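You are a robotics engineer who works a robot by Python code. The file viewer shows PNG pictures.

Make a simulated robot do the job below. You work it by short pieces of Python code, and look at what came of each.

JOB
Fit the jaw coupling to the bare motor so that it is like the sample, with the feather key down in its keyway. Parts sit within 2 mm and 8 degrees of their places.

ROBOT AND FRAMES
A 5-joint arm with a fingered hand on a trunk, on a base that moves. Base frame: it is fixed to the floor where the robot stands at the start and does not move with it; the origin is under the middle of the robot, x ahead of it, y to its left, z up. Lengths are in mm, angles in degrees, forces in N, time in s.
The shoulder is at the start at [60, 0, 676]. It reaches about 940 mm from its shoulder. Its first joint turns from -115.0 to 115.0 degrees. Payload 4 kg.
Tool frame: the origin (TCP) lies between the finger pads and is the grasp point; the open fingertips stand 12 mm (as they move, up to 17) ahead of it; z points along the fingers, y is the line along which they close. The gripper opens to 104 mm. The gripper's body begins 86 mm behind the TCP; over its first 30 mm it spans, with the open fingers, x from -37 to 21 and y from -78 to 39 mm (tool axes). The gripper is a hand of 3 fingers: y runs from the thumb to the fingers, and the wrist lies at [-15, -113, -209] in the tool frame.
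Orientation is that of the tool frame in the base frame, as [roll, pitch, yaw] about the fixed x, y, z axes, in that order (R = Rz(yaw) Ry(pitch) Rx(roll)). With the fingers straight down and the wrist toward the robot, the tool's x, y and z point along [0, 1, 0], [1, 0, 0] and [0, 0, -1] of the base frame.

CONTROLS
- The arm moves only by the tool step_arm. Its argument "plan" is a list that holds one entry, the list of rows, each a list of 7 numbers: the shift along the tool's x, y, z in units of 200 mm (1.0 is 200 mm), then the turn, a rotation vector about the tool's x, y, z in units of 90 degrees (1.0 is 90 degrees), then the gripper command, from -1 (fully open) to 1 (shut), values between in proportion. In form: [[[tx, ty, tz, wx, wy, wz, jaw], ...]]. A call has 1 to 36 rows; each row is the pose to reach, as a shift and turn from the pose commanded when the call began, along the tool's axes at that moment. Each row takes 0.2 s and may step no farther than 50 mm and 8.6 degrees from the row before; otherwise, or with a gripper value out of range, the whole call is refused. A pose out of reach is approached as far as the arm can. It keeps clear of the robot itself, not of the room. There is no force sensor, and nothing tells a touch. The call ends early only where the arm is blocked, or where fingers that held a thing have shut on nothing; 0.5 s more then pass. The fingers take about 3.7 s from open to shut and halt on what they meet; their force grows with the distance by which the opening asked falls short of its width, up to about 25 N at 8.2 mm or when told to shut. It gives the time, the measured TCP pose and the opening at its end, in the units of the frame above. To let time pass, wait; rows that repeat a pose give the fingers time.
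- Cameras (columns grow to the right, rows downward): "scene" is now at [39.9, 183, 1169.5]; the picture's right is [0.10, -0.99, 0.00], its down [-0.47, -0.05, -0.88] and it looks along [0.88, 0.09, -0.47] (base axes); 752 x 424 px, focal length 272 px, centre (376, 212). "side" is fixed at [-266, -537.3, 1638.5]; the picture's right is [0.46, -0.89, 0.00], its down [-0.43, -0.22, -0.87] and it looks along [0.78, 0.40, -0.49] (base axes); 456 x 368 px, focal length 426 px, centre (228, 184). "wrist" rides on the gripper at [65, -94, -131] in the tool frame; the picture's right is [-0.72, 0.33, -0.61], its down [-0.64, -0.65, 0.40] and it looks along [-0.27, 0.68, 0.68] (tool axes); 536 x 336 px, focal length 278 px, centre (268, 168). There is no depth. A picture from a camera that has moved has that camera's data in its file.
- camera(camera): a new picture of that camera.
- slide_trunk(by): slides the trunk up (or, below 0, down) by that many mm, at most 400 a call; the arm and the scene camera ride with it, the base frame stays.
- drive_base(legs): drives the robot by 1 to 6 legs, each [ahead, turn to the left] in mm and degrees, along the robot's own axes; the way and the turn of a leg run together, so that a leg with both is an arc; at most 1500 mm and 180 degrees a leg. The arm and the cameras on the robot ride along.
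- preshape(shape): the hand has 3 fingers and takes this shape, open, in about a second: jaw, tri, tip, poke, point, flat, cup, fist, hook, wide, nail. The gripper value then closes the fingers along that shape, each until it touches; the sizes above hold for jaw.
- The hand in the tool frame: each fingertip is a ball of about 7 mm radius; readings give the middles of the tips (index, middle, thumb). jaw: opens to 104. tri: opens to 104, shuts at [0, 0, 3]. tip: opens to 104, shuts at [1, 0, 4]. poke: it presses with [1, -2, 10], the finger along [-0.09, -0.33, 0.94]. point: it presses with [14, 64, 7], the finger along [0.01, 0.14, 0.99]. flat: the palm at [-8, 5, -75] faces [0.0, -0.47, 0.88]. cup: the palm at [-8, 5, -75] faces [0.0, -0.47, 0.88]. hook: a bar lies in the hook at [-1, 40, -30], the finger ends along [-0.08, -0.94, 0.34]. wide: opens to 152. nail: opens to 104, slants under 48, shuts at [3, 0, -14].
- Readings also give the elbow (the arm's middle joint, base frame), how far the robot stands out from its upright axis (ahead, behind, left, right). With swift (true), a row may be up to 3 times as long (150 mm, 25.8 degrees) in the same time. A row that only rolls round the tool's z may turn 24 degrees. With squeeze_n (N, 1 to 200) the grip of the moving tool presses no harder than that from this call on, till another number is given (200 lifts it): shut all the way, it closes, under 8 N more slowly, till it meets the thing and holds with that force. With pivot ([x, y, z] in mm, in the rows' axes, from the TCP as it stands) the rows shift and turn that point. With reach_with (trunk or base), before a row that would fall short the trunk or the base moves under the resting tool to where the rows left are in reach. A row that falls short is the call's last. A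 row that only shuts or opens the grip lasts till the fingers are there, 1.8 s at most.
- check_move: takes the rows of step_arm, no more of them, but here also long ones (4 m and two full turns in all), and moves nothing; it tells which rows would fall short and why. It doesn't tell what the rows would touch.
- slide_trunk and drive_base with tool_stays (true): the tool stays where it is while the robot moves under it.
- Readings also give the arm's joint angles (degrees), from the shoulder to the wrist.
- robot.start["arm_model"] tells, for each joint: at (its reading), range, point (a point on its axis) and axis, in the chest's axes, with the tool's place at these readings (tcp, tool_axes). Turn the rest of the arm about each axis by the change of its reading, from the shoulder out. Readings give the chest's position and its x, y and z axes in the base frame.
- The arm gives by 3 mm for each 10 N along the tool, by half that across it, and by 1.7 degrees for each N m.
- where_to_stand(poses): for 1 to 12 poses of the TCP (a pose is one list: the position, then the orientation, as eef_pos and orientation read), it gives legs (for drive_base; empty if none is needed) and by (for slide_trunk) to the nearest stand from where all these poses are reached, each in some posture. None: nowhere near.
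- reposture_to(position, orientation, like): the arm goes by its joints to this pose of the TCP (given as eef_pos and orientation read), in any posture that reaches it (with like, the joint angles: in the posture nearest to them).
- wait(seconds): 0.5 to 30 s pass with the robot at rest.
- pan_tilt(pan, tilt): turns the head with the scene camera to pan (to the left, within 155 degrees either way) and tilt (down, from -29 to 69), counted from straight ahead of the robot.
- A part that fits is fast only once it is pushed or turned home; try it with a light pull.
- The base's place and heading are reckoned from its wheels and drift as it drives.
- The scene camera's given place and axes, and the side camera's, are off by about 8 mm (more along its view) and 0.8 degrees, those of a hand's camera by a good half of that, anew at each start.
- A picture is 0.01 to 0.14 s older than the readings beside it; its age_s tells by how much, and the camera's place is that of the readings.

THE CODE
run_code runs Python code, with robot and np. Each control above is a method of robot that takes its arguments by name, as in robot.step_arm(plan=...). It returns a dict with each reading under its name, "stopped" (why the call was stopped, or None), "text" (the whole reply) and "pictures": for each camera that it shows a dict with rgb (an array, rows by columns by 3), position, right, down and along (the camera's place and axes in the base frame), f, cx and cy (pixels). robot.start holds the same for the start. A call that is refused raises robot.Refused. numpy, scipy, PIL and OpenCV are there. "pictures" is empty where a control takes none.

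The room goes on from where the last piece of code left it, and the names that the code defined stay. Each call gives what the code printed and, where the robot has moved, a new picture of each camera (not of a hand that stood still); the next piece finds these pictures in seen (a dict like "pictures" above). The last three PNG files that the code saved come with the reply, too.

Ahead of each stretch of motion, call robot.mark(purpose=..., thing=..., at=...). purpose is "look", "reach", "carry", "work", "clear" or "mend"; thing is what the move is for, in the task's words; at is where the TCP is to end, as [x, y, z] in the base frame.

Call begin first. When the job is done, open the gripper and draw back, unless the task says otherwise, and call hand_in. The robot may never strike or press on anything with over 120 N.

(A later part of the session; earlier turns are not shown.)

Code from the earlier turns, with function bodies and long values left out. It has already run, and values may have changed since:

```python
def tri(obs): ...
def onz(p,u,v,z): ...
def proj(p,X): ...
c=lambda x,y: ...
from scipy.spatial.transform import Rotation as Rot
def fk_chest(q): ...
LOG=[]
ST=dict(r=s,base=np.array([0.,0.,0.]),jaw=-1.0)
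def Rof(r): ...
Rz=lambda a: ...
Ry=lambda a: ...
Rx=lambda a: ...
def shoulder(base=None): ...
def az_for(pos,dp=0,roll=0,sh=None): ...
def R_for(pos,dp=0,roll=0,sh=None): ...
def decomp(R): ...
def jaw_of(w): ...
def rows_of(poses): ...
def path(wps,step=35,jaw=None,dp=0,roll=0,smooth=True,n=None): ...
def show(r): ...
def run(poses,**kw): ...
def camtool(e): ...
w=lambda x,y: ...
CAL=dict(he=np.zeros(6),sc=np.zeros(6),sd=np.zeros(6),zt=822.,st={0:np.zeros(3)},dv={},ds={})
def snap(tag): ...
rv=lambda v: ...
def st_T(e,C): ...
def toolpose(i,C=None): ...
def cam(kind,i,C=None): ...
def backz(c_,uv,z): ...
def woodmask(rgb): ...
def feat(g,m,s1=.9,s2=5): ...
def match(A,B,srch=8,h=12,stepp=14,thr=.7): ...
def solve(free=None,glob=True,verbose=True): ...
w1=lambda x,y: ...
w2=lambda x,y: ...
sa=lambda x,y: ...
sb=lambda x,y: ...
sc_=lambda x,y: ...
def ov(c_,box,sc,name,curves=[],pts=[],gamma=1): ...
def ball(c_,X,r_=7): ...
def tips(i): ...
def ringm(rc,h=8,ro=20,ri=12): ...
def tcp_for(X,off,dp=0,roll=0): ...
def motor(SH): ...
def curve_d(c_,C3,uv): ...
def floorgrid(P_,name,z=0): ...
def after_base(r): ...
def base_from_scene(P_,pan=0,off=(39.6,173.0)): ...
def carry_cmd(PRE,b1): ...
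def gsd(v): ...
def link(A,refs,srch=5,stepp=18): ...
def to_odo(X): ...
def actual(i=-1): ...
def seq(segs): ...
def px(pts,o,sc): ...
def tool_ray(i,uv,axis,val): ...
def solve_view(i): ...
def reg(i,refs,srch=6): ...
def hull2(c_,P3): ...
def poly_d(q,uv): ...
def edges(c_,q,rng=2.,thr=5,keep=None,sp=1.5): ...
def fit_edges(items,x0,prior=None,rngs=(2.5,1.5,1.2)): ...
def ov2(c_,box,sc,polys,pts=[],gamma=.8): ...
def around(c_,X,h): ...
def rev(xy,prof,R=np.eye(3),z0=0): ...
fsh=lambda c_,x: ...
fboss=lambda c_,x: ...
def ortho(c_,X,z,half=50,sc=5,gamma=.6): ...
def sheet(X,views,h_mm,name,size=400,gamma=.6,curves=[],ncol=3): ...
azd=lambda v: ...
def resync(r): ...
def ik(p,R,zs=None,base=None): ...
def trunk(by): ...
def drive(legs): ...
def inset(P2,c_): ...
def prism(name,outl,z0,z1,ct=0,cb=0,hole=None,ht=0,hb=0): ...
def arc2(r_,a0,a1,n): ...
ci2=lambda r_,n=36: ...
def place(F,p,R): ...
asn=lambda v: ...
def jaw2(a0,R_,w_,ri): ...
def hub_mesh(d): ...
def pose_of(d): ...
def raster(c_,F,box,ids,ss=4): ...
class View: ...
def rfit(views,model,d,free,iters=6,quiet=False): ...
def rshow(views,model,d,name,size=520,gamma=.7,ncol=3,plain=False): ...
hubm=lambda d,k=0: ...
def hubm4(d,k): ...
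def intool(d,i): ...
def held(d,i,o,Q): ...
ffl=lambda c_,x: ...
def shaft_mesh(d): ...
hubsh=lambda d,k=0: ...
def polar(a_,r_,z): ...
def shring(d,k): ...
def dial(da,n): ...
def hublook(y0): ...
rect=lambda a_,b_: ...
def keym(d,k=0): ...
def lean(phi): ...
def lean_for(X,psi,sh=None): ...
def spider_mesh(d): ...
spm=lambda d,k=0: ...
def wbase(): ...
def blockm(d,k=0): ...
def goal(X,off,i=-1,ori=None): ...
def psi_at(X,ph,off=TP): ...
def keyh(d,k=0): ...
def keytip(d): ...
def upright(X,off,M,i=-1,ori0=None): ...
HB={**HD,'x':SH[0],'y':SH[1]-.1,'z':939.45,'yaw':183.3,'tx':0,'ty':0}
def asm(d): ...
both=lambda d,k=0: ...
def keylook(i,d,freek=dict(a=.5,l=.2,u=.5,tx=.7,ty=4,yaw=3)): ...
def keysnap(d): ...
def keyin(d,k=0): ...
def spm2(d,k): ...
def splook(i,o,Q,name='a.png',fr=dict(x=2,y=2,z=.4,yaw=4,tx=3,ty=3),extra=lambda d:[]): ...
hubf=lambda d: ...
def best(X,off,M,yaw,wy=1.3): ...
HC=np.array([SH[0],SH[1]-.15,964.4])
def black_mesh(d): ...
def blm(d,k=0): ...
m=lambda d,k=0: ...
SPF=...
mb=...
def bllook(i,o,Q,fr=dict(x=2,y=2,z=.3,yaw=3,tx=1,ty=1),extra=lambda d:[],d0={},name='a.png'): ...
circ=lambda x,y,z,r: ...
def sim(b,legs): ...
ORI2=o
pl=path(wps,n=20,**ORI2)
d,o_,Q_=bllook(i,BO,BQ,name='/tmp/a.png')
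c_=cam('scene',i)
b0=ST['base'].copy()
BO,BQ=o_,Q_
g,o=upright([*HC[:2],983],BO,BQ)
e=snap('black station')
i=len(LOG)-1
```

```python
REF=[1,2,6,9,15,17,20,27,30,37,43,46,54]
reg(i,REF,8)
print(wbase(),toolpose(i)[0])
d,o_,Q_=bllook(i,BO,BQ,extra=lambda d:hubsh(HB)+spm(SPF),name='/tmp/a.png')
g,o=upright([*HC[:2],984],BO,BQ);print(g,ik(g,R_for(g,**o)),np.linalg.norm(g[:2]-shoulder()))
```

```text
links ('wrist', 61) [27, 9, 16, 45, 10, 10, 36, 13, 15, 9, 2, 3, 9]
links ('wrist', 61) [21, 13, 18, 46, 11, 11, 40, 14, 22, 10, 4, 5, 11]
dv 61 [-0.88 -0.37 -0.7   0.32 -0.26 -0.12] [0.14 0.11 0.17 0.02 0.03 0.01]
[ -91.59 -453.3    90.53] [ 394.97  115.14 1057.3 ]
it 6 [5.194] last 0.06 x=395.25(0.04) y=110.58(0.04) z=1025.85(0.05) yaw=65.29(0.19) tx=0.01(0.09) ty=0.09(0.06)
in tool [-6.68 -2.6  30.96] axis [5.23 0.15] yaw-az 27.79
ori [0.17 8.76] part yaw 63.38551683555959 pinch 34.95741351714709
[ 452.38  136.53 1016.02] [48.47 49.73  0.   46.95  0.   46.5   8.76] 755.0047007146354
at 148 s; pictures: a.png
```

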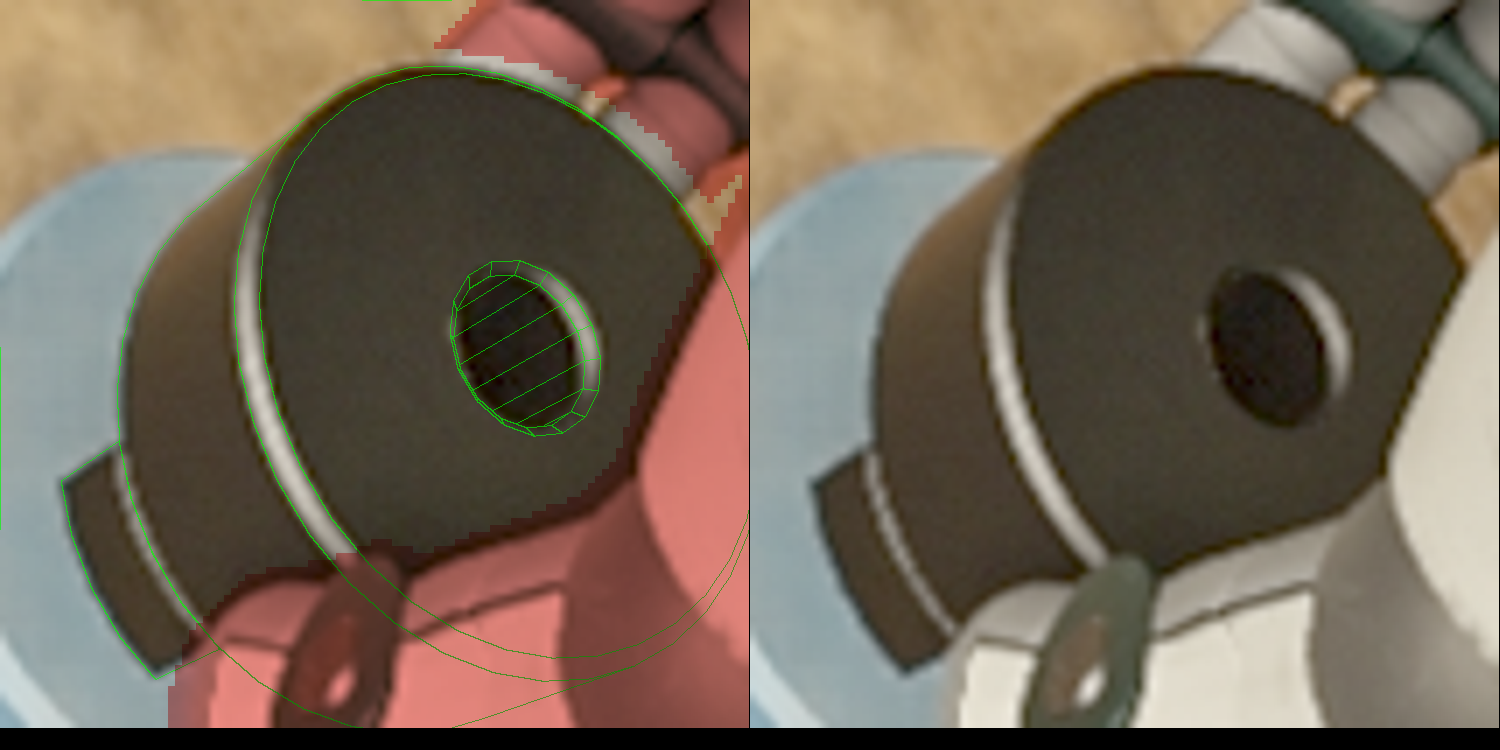

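```python
BO=(BO+o_)/2;BQ=Rot.from_matrix([BQ,Q_]).mean().as_matrix()
g,ORI=upright([453.6,122.1,983.5],BO,BQ)
pl=path([g+[-4,-1,20],g],n=9,**ORI)
print(robot.check_move(plan=[rows_of(pl)])['text'])
run(pl)
def lookb(tag,sr=5):
    global i,d,o_,Q_
    e=snap(tag);i=len(LOG)-1;e['loose']=4;CAL['dv'][i]=CAL['dv'][i-1].copy();reg(i,REF+[61],sr)
    d,o_,Q_=bllook(i,BO,BQ,extra=lambda d:hubsh(HB)+spm(SPF),name='/tmp/a.png');print('offset',pose_of(d)[0]-HC)
    v=View(cam('wrist',i),(165,170,305,310));rshow([v],lambda d,k=0:blm(d)+hubsh(HB)+spm(SPF),d,'/tmp/a.png',size=840,plain=True,gamma=.6)
lookb('black over spider')
```

```text
ori [0.06 8.65] part yaw 63.15813581447962 pinch 35.04790028762774
every row is in reach
fingertips at the last pose, as now bent (base frame): [[471.0, 158.0, 1011.0], [481.0, 146.0, 1010.0], [423.0, 117.0, 1012.0]]
{'stopped': None, 'time_s': 150.7, 'eef_pos': [451.1, 135.0, 1015.0], 'orientation': [179.9, -5.2, 126.4], 'gripper_width': 44.4, 'fingertips': [[5.0, 27.9, 4.4], [-10.8, 29.1, 3.9], [-1.2, -35.9, 3.2]], 'joint angles': [48.5, 49.1, 0.0, 48.5, 0.0, 45.2, 8.5], 'robot x, y, heading': [-83.4, -455.2, 91.5], 'chest position': [-83.6, -453.0, 1037.4]}
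 err [-1.1  -1.34 -0.59] [ 0.29 -0.37  0.24]
snap 62 black over spider
links ('wrist', 62) [40, 21, 56, 40, 26, 26, 37, 27, 33, 39, 7, 7, 14, 52]
links ('wrist', 62) [41, 22, 61, 41, 22, 22, 45, 27, 29, 35, 8, 9, 20, 53]
dv 62 [-1.41 -0.43 -0.68  0.31 -0.45  0.08] [0.09 0.07 0.12 0.02 0.03 0.01]
it 4 [5.102] last 0.06 x=453.17(0.05) y=122.05(0.06) z=983.52(0.06) yaw=64.03(0.25) tx=-0.00(0.13) ty=-0.19(0.06)
in tool [-6.76 -2.69 30.9 ] axis [5.27 0.03] yaw-az 28.78
offset [-0.53 -0.1  19.12]
at 151 s; pictures: scene, wrist, side, a.png
```

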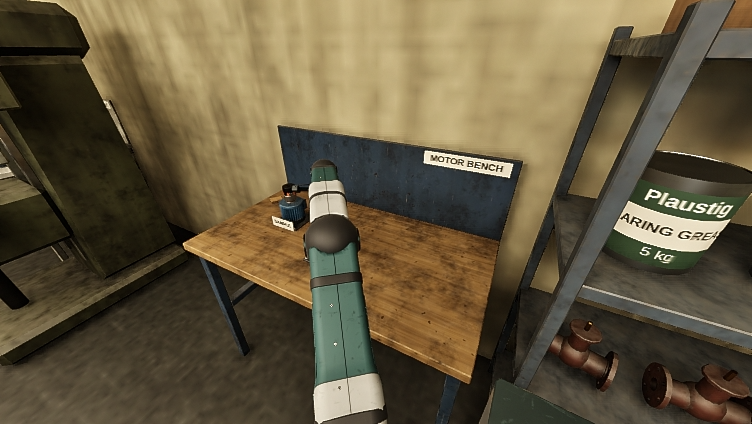

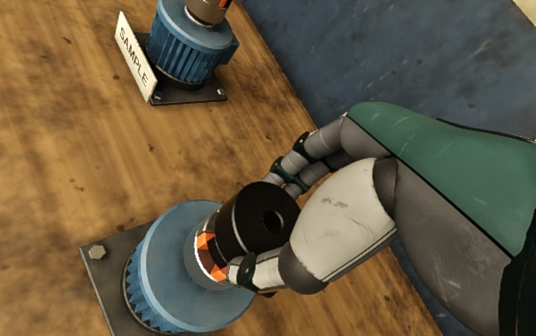

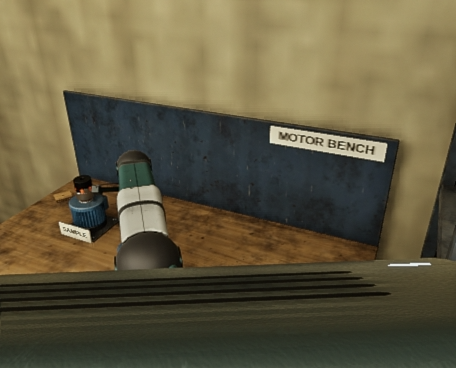

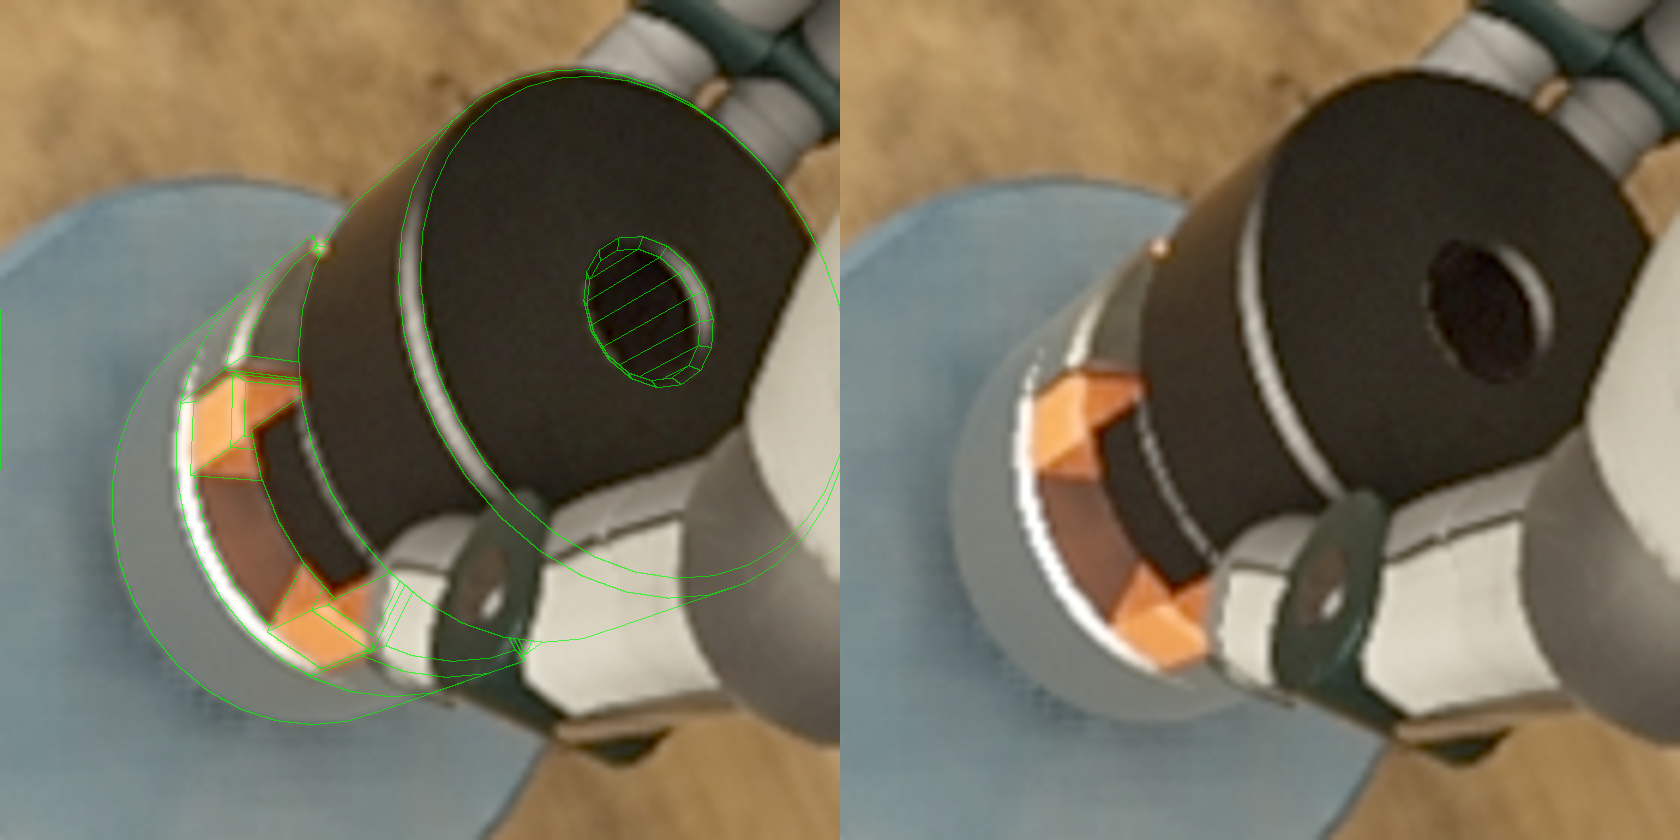

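```python
BO=(BO+o_)/2;BQ=Rot.from_matrix([BQ,Q_]).mean().as_matrix()
g=goal([453.6,122.05,972.5],BO)
run(path([g],n=5,**ORI))
lookb('black entering',4)
```

```text
{'stopped': None, 'time_s': 151.8, 'eef_pos': [452.2, 136.5, 1003.9], 'orientation': [-179.9, -5.0, 126.4], 'gripper_width': 44.4, 'fingertips': [[5.0, 27.9, 4.4], [-10.8, 29.1, 3.9], [-1.2, -35.9, 3.2]], 'joint angles': [48.5, 49.4, 0.0, 49.5, 0.0, 43.8, 8.5], 'robot x, y, heading': [-83.4, -455.2, 91.5], 'chest position': [-83.5, -452.8, 1037.4]}
 err [-0.41  0.15 -0.67] [ 0.01 -0.33  0.27]
snap 63 black entering
links ('wrist', 63) [37, 22, 57, 42, 24, 24, 42, 27, 30, 39, 7, 8, 57, 50]
links ('wrist', 63) [40, 24, 61, 45, 23, 23, 45, 30, 34, 35, 8, 9, 59, 51]
dv 63 [-1.26 -0.08 -0.18  0.24 -0.4   0.1 ] [0.07 0.07 0.12 0.02 0.02 0.01]
it 11 [5.477] last 0.09 x=454.08(0.05) y=122.47(0.05) z=972.70(0.05) yaw=64.30(0.21) tx=0.10(0.12) ty=-0.31(0.07)
in tool [-6.91 -2.32 31.2 ] axis [ 5.23 -0.22] yaw-az 29.05
offset [0.38 0.32 8.3 ]
at 152 s; pictures: scene, wrist, side, a.png
```

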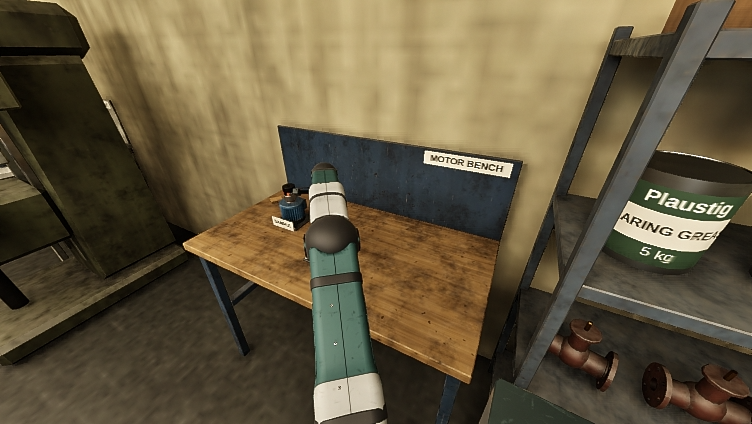

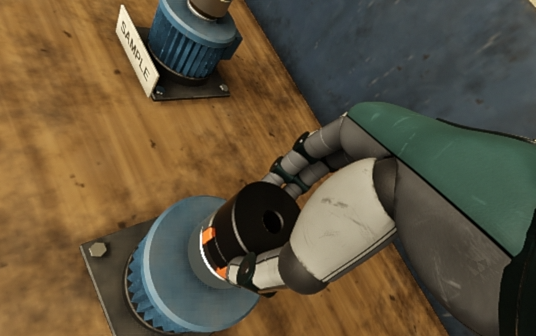

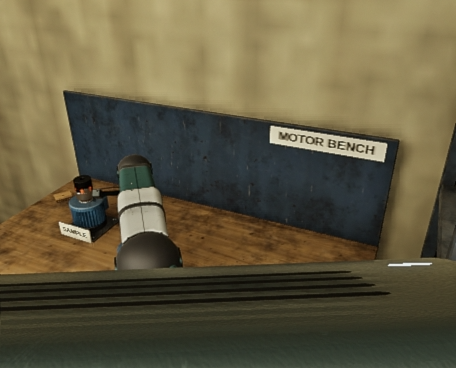

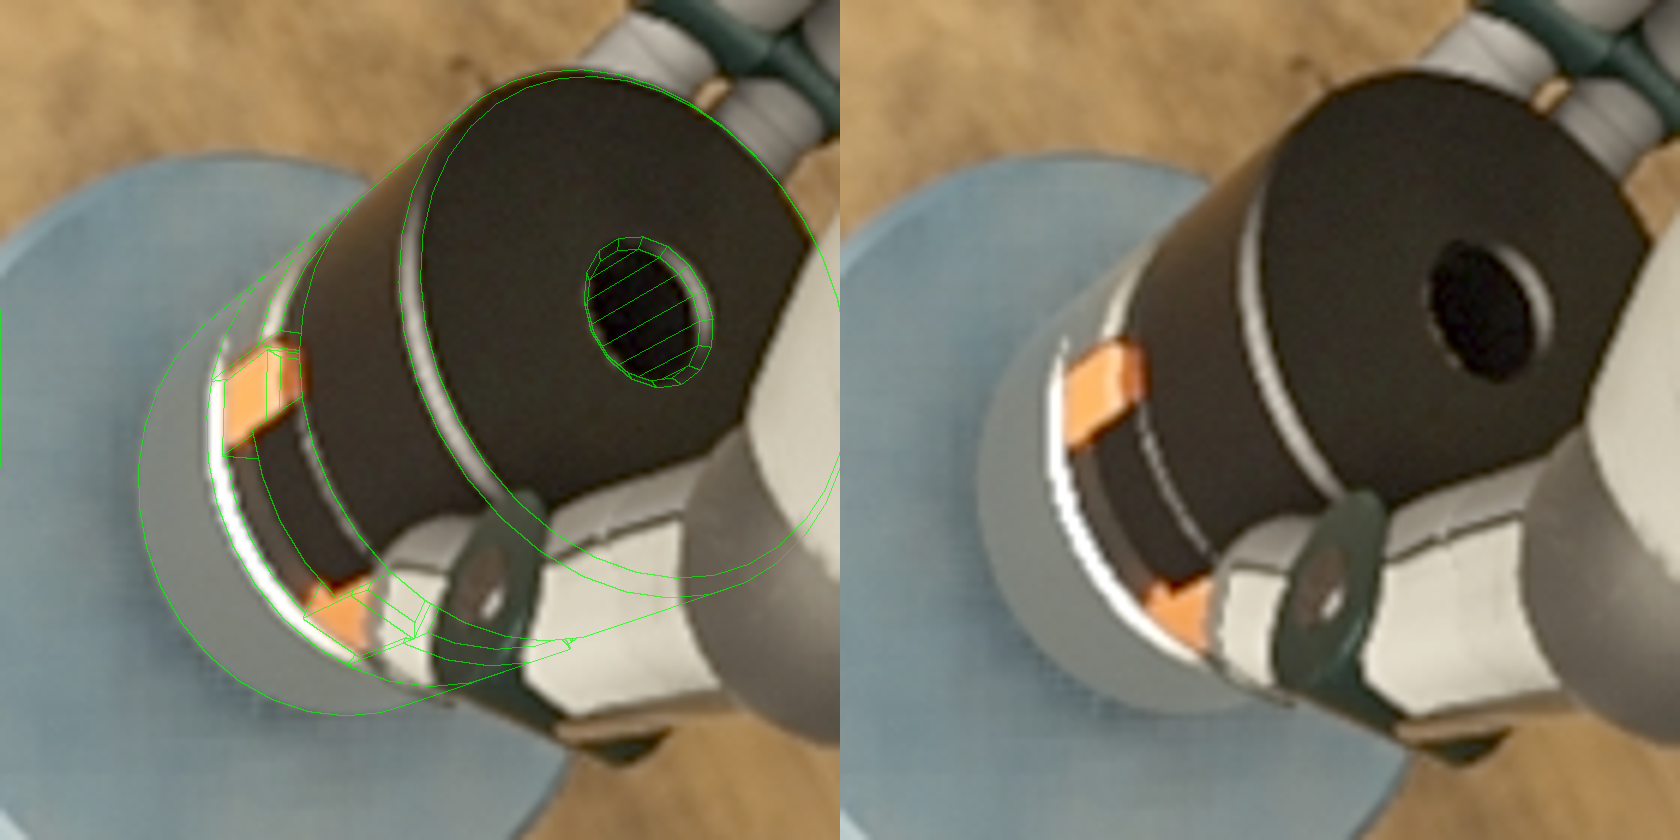

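```python
g=goal([453.65,122.1,963.2],BO);print(g-ST['p'])
robot.mark(purpose='work',thing='black coupling hub',at=[float(v) for v in g])
run(path([g],n=5,**ORI))
lookb('black down',4)
```

```text
[-0.07 -0.26 -9.81]
{'stopped': None, 'time_s': 153.0, 'eef_pos': [451.6, 136.8, 995.9], 'orientation': [180.0, -5.2, 126.3], 'gripper_width': 44.4, 'fingertips': [[5.0, 27.9, 4.4], [-11.0, 27.8, 4.0], [-1.2, -35.9, 3.2]], 'joint angles': [48.5, 49.5, 0.0, 50.8, 0.0, 42.4, 8.5], 'robot x, y, heading': [-83.4, -455.2, 91.5], 'chest position': [-83.5, -453.3, 1038.7]}
 err [-0.95  0.71  1.14] [ 0.23 -0.29  0.18]
snap 64 black down
links ('wrist', 64) [89, 23, 58, 41, 24, 24, 42, 29, 67, 36, 8, 7, 57, 49]
links ('wrist', 64) [39, 24, 61, 47, 27, 25, 46, 32, 36, 33, 8, 8, 58, 48]
dv 64 [-1.21 -0.02  1.68  0.36 -0.52  0.12] [0.07 0.06 0.11 0.02 0.02 0.01]
it 11 [5.443] last 0.31 x=454.34(0.05) y=122.35(0.05) z=964.90(0.05) yaw=63.97(0.24) tx=0.28(0.12) ty=-0.80(0.07)
in tool [-7.01 -2.14 31.02] axis [ 5.39 -0.55] yaw-az 28.72
offset [0.64 0.2  0.5 ]
at 153 s; pictures: scene, wrist, side, a.png
```

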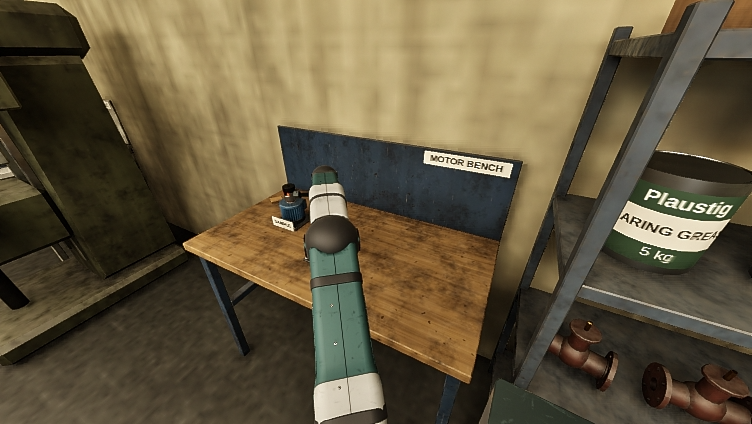

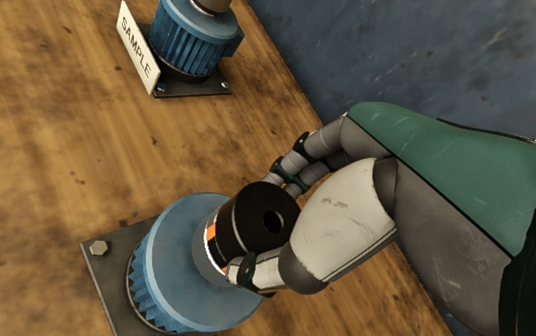

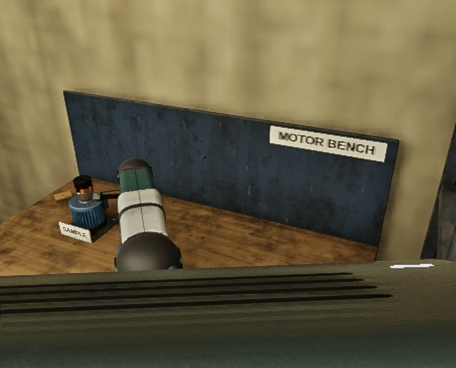

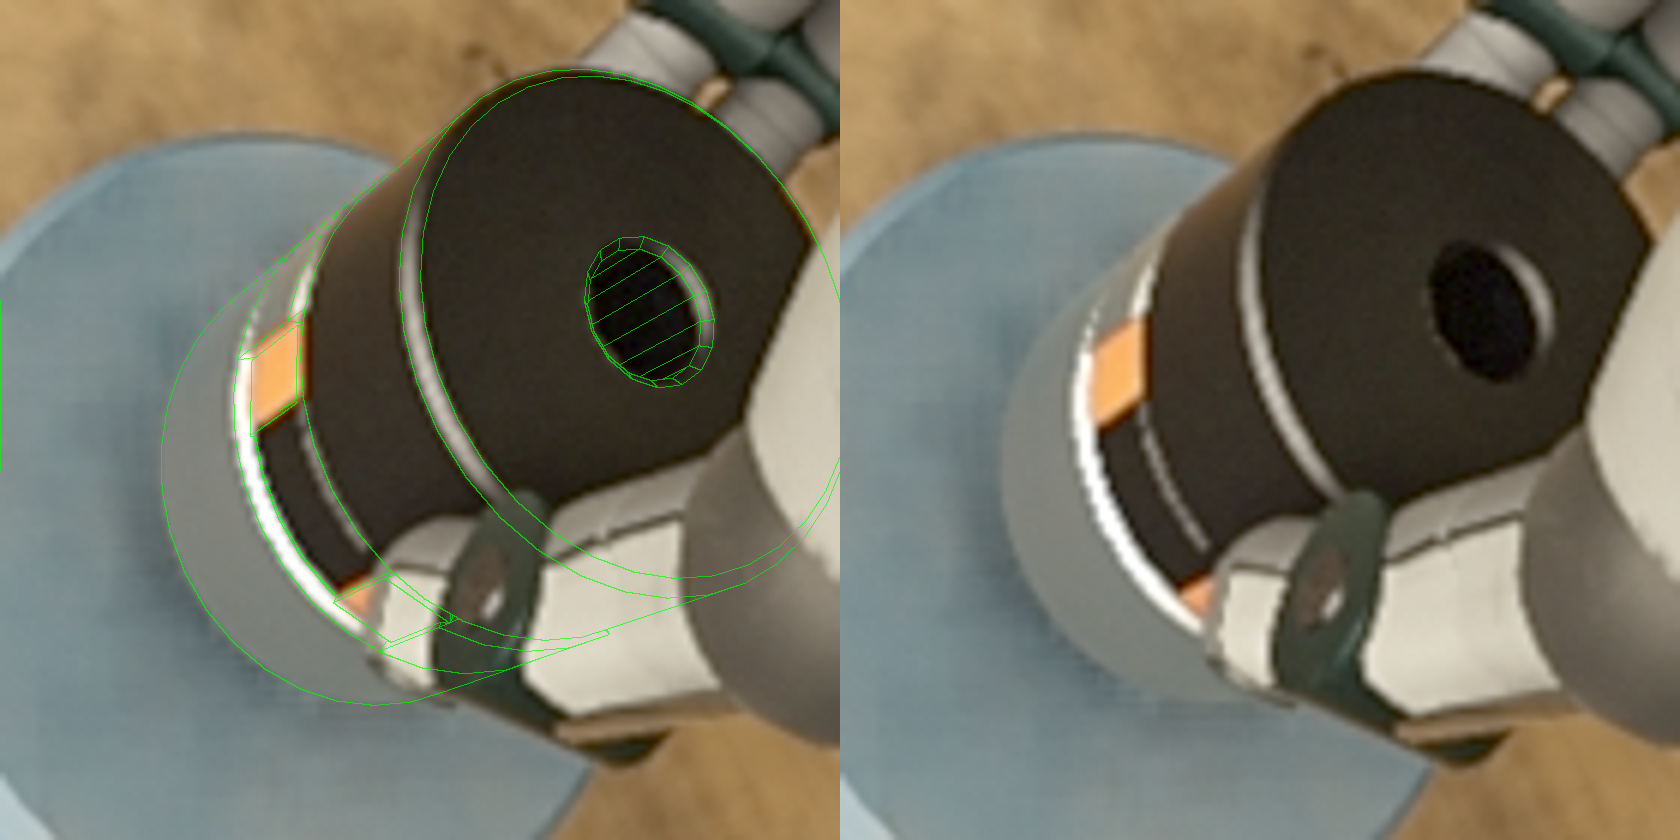

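```python
p0=ST['p'].copy();ge=np.array([385.,-25.,1075.])
robot.mark(purpose='clear',thing='black coupling hub',at=[float(v) for v in ge])
jo=jaw_of(82)
pl=[(p0,ST['R'],jo)]+seq([([p0+[0,0,78],ge],14,jo,ORI)])
print(np.array([p[0] for p in pl]))
print(robot.check_move(plan=[rows_of(pl)])['text'])
r=run(pl[:1])
assert r['gripper_width']>68
run(pl[1:])
e=snap('clear');i=len(LOG)-1;e['loose']=4;CAL['dv'][i]=CAL['dv'][61].copy();reg(i,REF+[61],8)
c_=cam('wrist',i);ov(c_,(0,0,536,336),3,'/tmp/b.png',gamma=.7);
```

```text
[[ 452.55  136.09  994.76]
 [ 452.55  136.09 1006.91]
 [ 452.55  136.09 1020.04]
 [ 452.55  136.09 1034.94]
 [ 451.8   134.32 1051.88]
 [ 447.58  124.26 1067.31]
 [ 439.85  105.81 1073.03]
 [ 431.32   85.46 1073.46]
 [ 422.78   65.1  1073.75]
 [ 414.62   45.65 1074.02]
 [ 407.15   27.84 1074.26]
 [ 400.54   12.06 1074.48]
 [ 394.78   -1.69 1074.68]
 [ 389.7   -13.8  1074.84]
 [ 385.    -25.   1075.  ]]
every row is in reach
fingertips at the last pose, as now bent (base frame): [[406.0, -6.0, 1070.0], [414.0, -20.0, 1068.0], [353.0, -42.0, 1071.0]]
{'stopped': None, 'time_s': 154.3, 'eef_pos': [451.2, 136.5, 994.0], 'orientation': [-179.9, -5.1, 126.3], 'gripper_width': 82.3, 'fingertips': [[5.3, 48.3, 3.7], [-11.6, 49.5, 4.4], [-0.1, -50.5, 2.9]], 'joint angles': [48.5, 49.5, 0.0, 50.9, 0.0, 42.3, 8.5], 'robot x, y, heading': [-83.4, -455.2, 91.5], 'chest position': [-83.5, -453.3, 1038.6]}
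 err [-1.35  0.41 -0.76] [ 0.09 -0.27  0.19]
{'stopped': None, 'time_s': 157.6, 'eef_pos': [383.4, -23.5, 1073.5], 'orientation': [179.9, -5.5, 119.1], 'gripper_width': 81.7, 'fingertips': [[5.3, 48.3, 3.7], [-11.6, 49.5, 4.4], [0.5, -49.1, 3.7]], 'joint angles': [55.3, 16.2, 0.0, 91.6, 0.0, 34.8, 9.0], 'robot x, y, heading': [-83.4, -455.2, 91.5], 'chest position': [-83.6, -453.3, 1038.6]}
 err [-1.6  1.5 -1.5] [ 0.5  -0.26 -0.15]
snap 65 clear
links ('wrist', 65) [10, 9, 15, 22, 10, 10, 11, 9, 13, 13, 12, 10, 13, 36]
links ('wrist', 65) [12, 9, 12, 20, 10, 10, 14, 7, 11, 11, 12, 11, 11, 45]
dv 65 [-1.79  0.08 -1.62  0.56 -0.46 -0.19] [0.13 0.15 0.13 0.02 0.02 0.01]
at 158 s; pictures: scene, wrist, side, b.png
```

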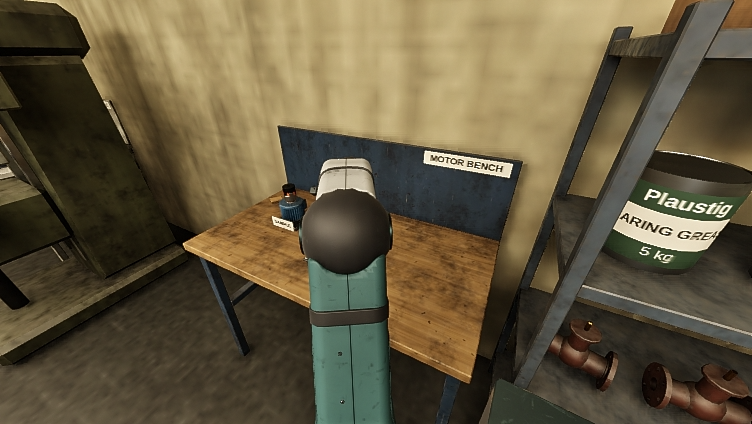

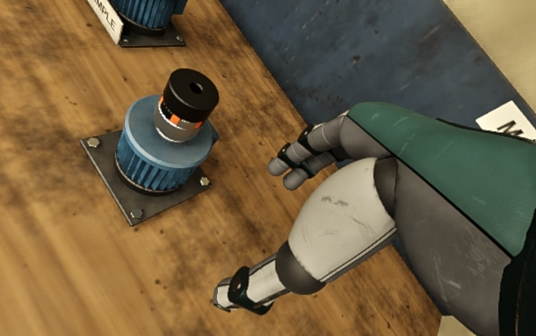

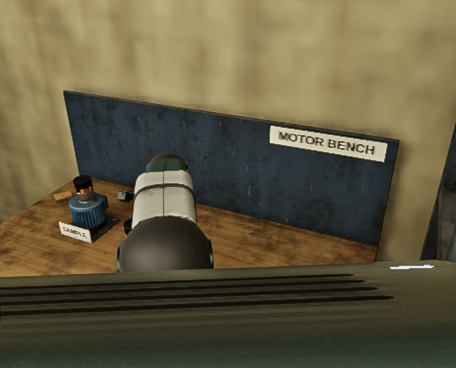

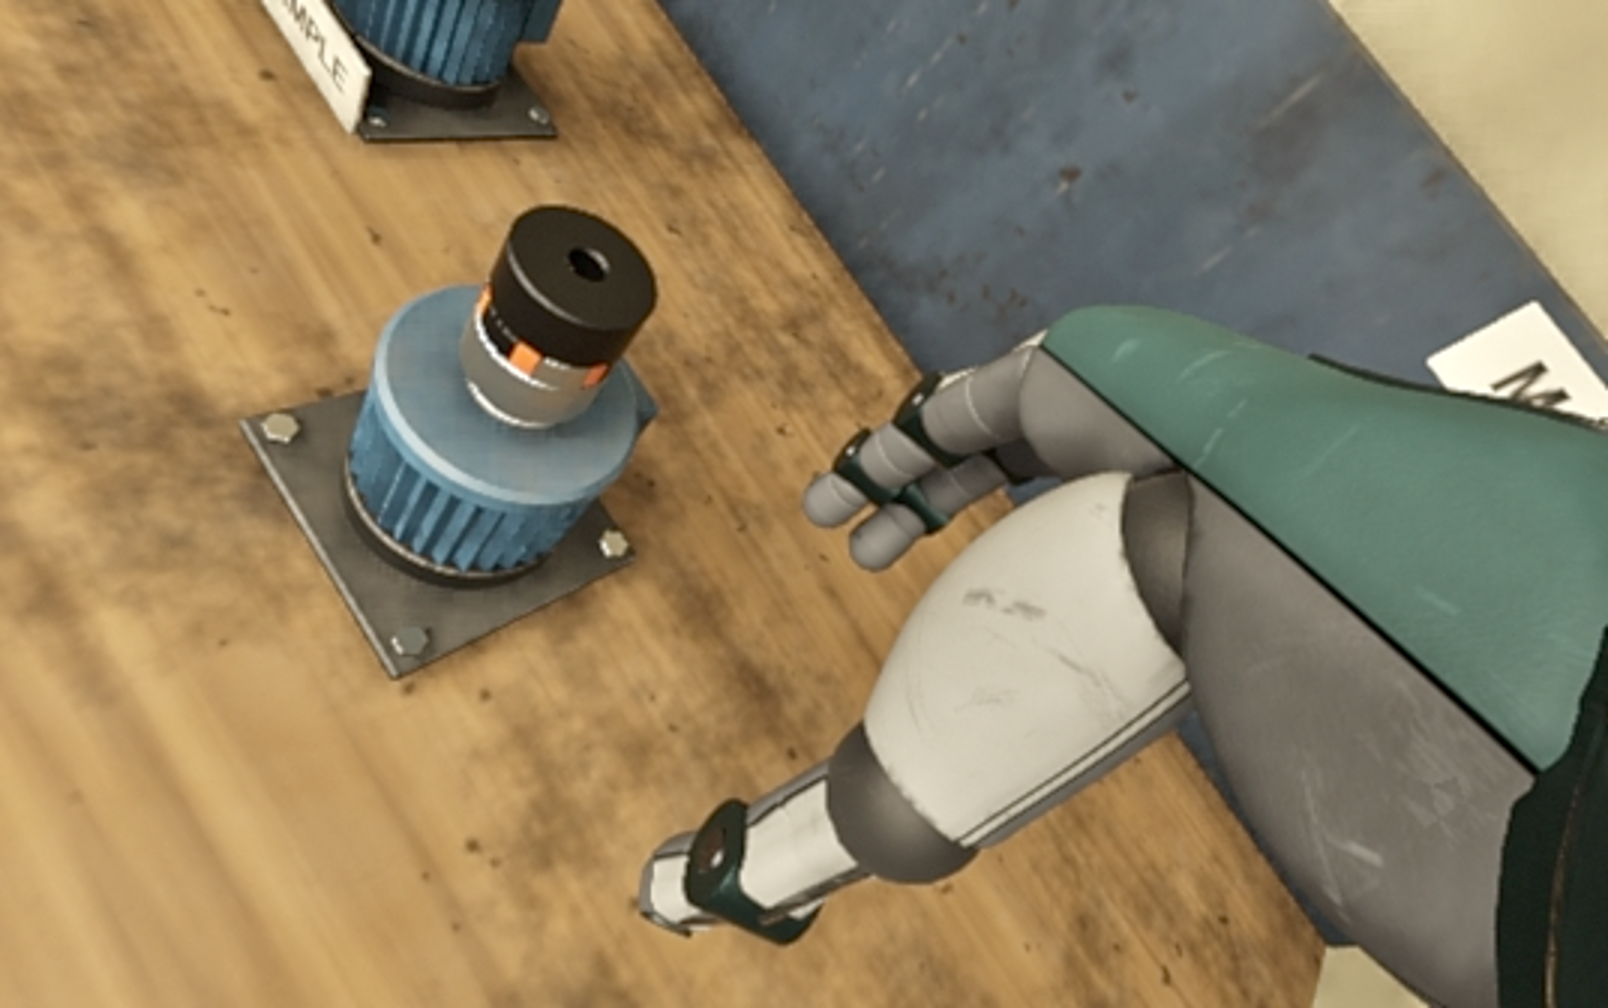

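```python
box=around(c_,np.array([*HC[:2],975]),48)
v=View(c_,box)
def m(d,k=0):
    return blm(d)+hubsh({**HB,'x':d['hx'],'y':d['hy'],'z':d['hz'],'yaw':d['hyaw']})+spm({**SPF,'x':d['hx'],'y':d['hy'],'z':d['hz']+24.8,'yaw':d['pyaw']})
d0={**d,'hx':HB['x'],'hy':HB['y'],'hz':HB['z'],'hyaw':HB['yaw'],'pyaw':SPF['yaw']}
df=rfit([v],m,d0,dict(x=1,y=1,z=1,yaw=3,tx=1,ty=1,hx=.5,hy=.5,hz=.5,hyaw=3,pyaw=3),iters=12)
print('top',df['z']+df['J']+df['H'])
rshow([v],m,df,'/tmp/a.png',size=768,plain=True,gamma=.6)
S_=np.array([579,430,970.])
cand=[]
for k in range(len(LOG)):
    if 'wrist' not in LOG[k] or 'cmd' not in LOG[k]: continue
    cc=cam('wrist',k);dz=(S_-cc['position'])@cc['along'];q=proj(cc,S_)
    if dz>30 and 25<q[0]<510 and 20<q[1]<310: cand.append((round(dz),k))
cand.sort();print(cand)
sheet(S_,[('wrist',k) for _,k in cand[:4]]+[('scene',0),('scene',59)],55,'/tmp/b.png',size=480)
```

```text
it 11 [6.301] last 0.24 x=455.00(0.06) y=123.20(0.08) z=963.11(0.08) yaw=62.66(0.40) tx=0.20(0.17) ty=-0.95(0.11) hx=453.80(0.06) hy=122.51(0.07) hz=939.04(0.09) hyaw=185.17(0.54) pyaw=34.27(0.41)
top 1001.6631520633447
[(280, 1), (324, 38), (441, 61), (615, 0)]
at 158 s; pictures: a.png, b.png
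```

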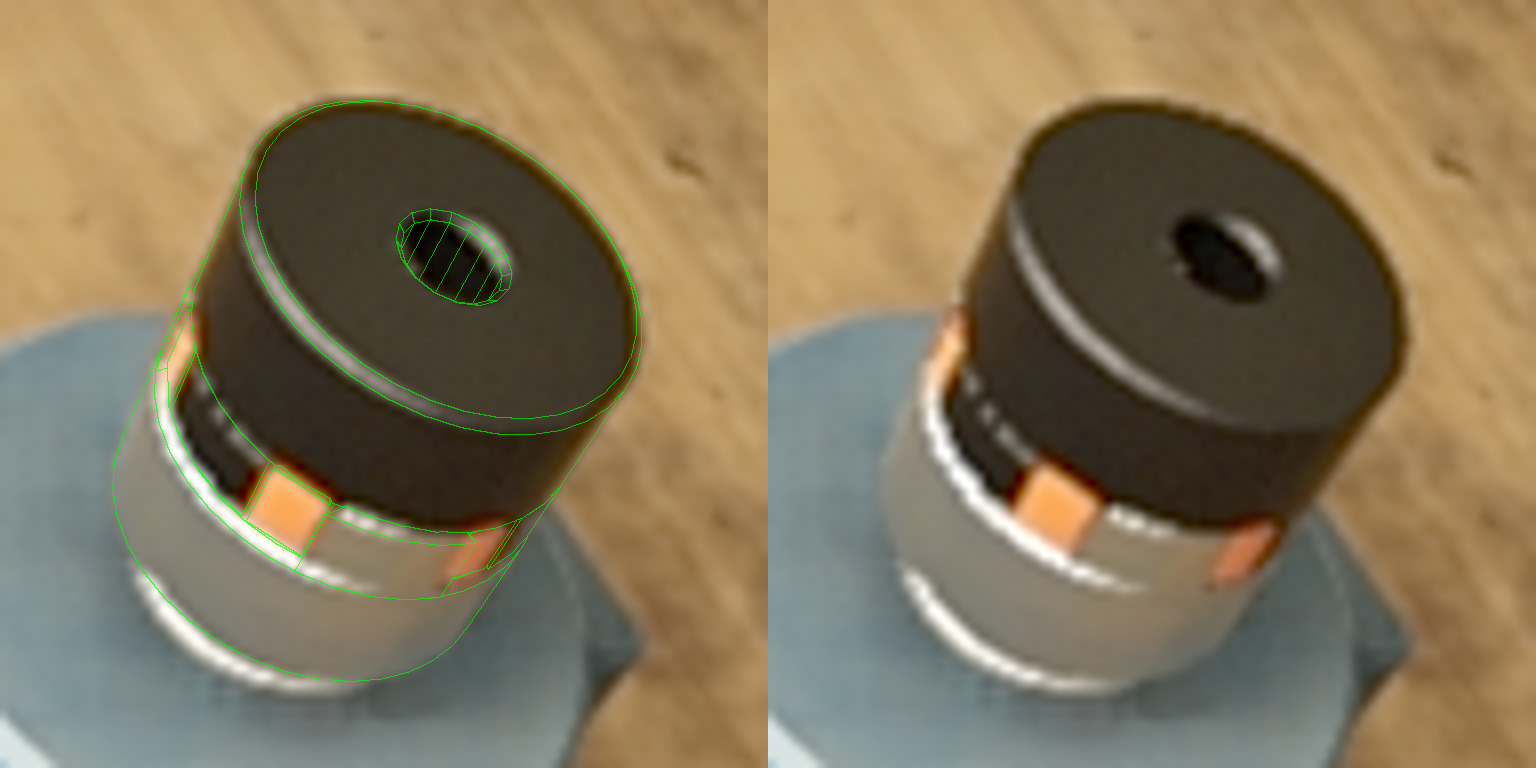

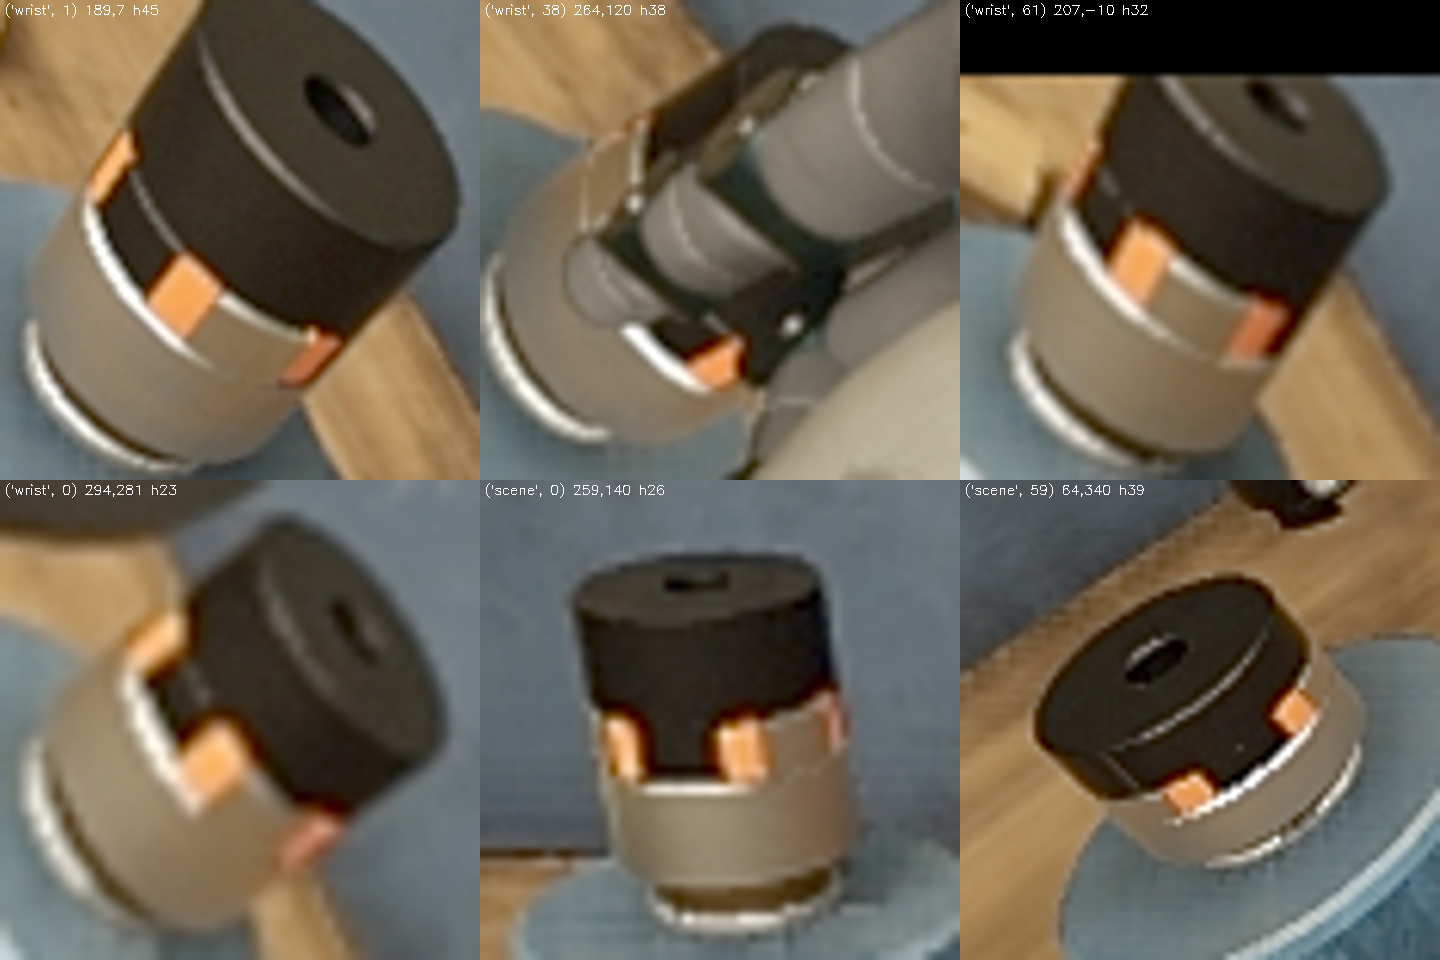

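```python
v64=View(cam('wrist',64),(198,172,305,276),mb)
df2=rfit([v,v64],m,d0,dict(x=1,y=1,z=1,yaw=3,tx=1,ty=1,hx=.5,hy=.5,hz=.5,hyaw=3,pyaw=3),iters=12);print('top, two views',df2['z']+df2['J']+df2['H'])
def m2(d,k=0): return m({**d,'x':d['hx'],'y':d['hy']})
a_=rfit([v],m2,{**d0,'tx':0,'ty':0},dict(z=1,yaw=3,hx=1,hy=1,hz=1,hyaw=3,pyaw=3),iters=12);print('ours: black over steel',a_['z']-a_['hz'])
c1=cam('wrist',1);bx=around(c1,np.array([579,430,974.]),48);bx=(bx[0],max(bx[1],0),bx[2],bx[3])
v1=View(c1,bx)
s_=rfit([v1],m2,{**d0,'tx':0,'ty':0,'hx':579,'hy':430},dict(z=2,yaw=3,hx=3,hy=3,hz=1,hyaw=3,pyaw=3),iters=20);print('sample: black over steel',s_['z']-s_['hz'])
rshow([v1],m2,s_,'/tmp/a.png',size=768,plain=True,gamma=.6)
```

```text
it 11 [6.775, 5.414] last 0.33 x=454.90(0.05) y=122.58(0.05) z=964.17(0.05) yaw=63.90(0.17) tx=0.55(0.10) ty=-1.06(0.06) hx=453.98(0.05) hy=122.41(0.05) hz=939.06(0.09) hyaw=183.05(0.29) pyaw=33.33(0.15)
top, two views 1002.7230971510694
it 11 [6.513] last 0.16 z=963.55(0.08) yaw=63.73(0.29) hx=454.08(0.06) hy=122.66(0.06) hz=938.64(0.11) hyaw=184.61(0.38) pyaw=35.43(0.79)
ours: black over steel 24.91443674256766
it 19 [6.58] last 0.3 z=964.47(0.06) yaw=63.26(0.25) hx=579.06(0.08) hy=430.36(0.07) hz=938.62(0.08) hyaw=183.28(0.37) pyaw=33.64(0.34)
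sample: black over steel 25.8496074449896
at 158 s; pictures: a.png
```

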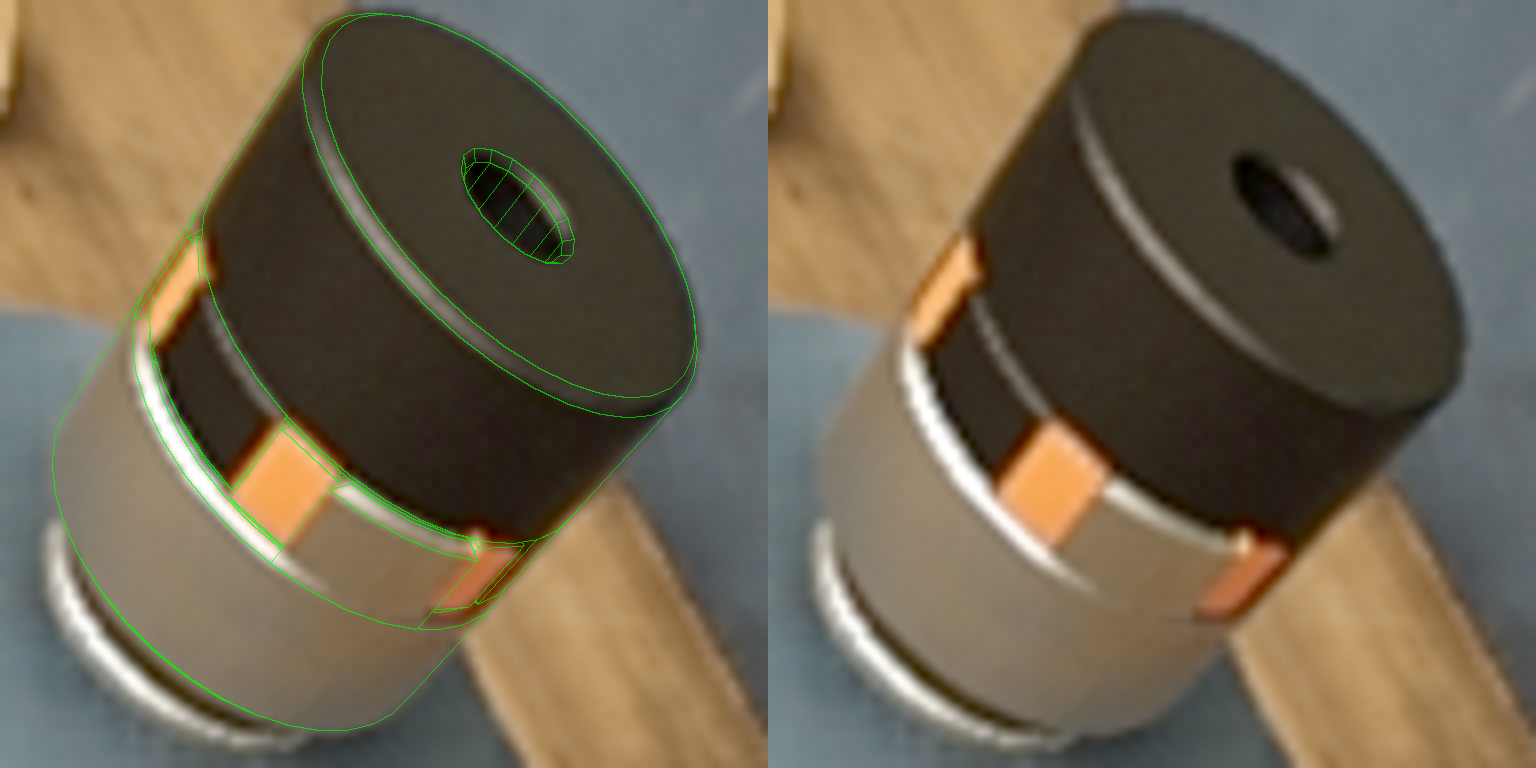

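Request:
hand_in()

```text
Handed in.
```

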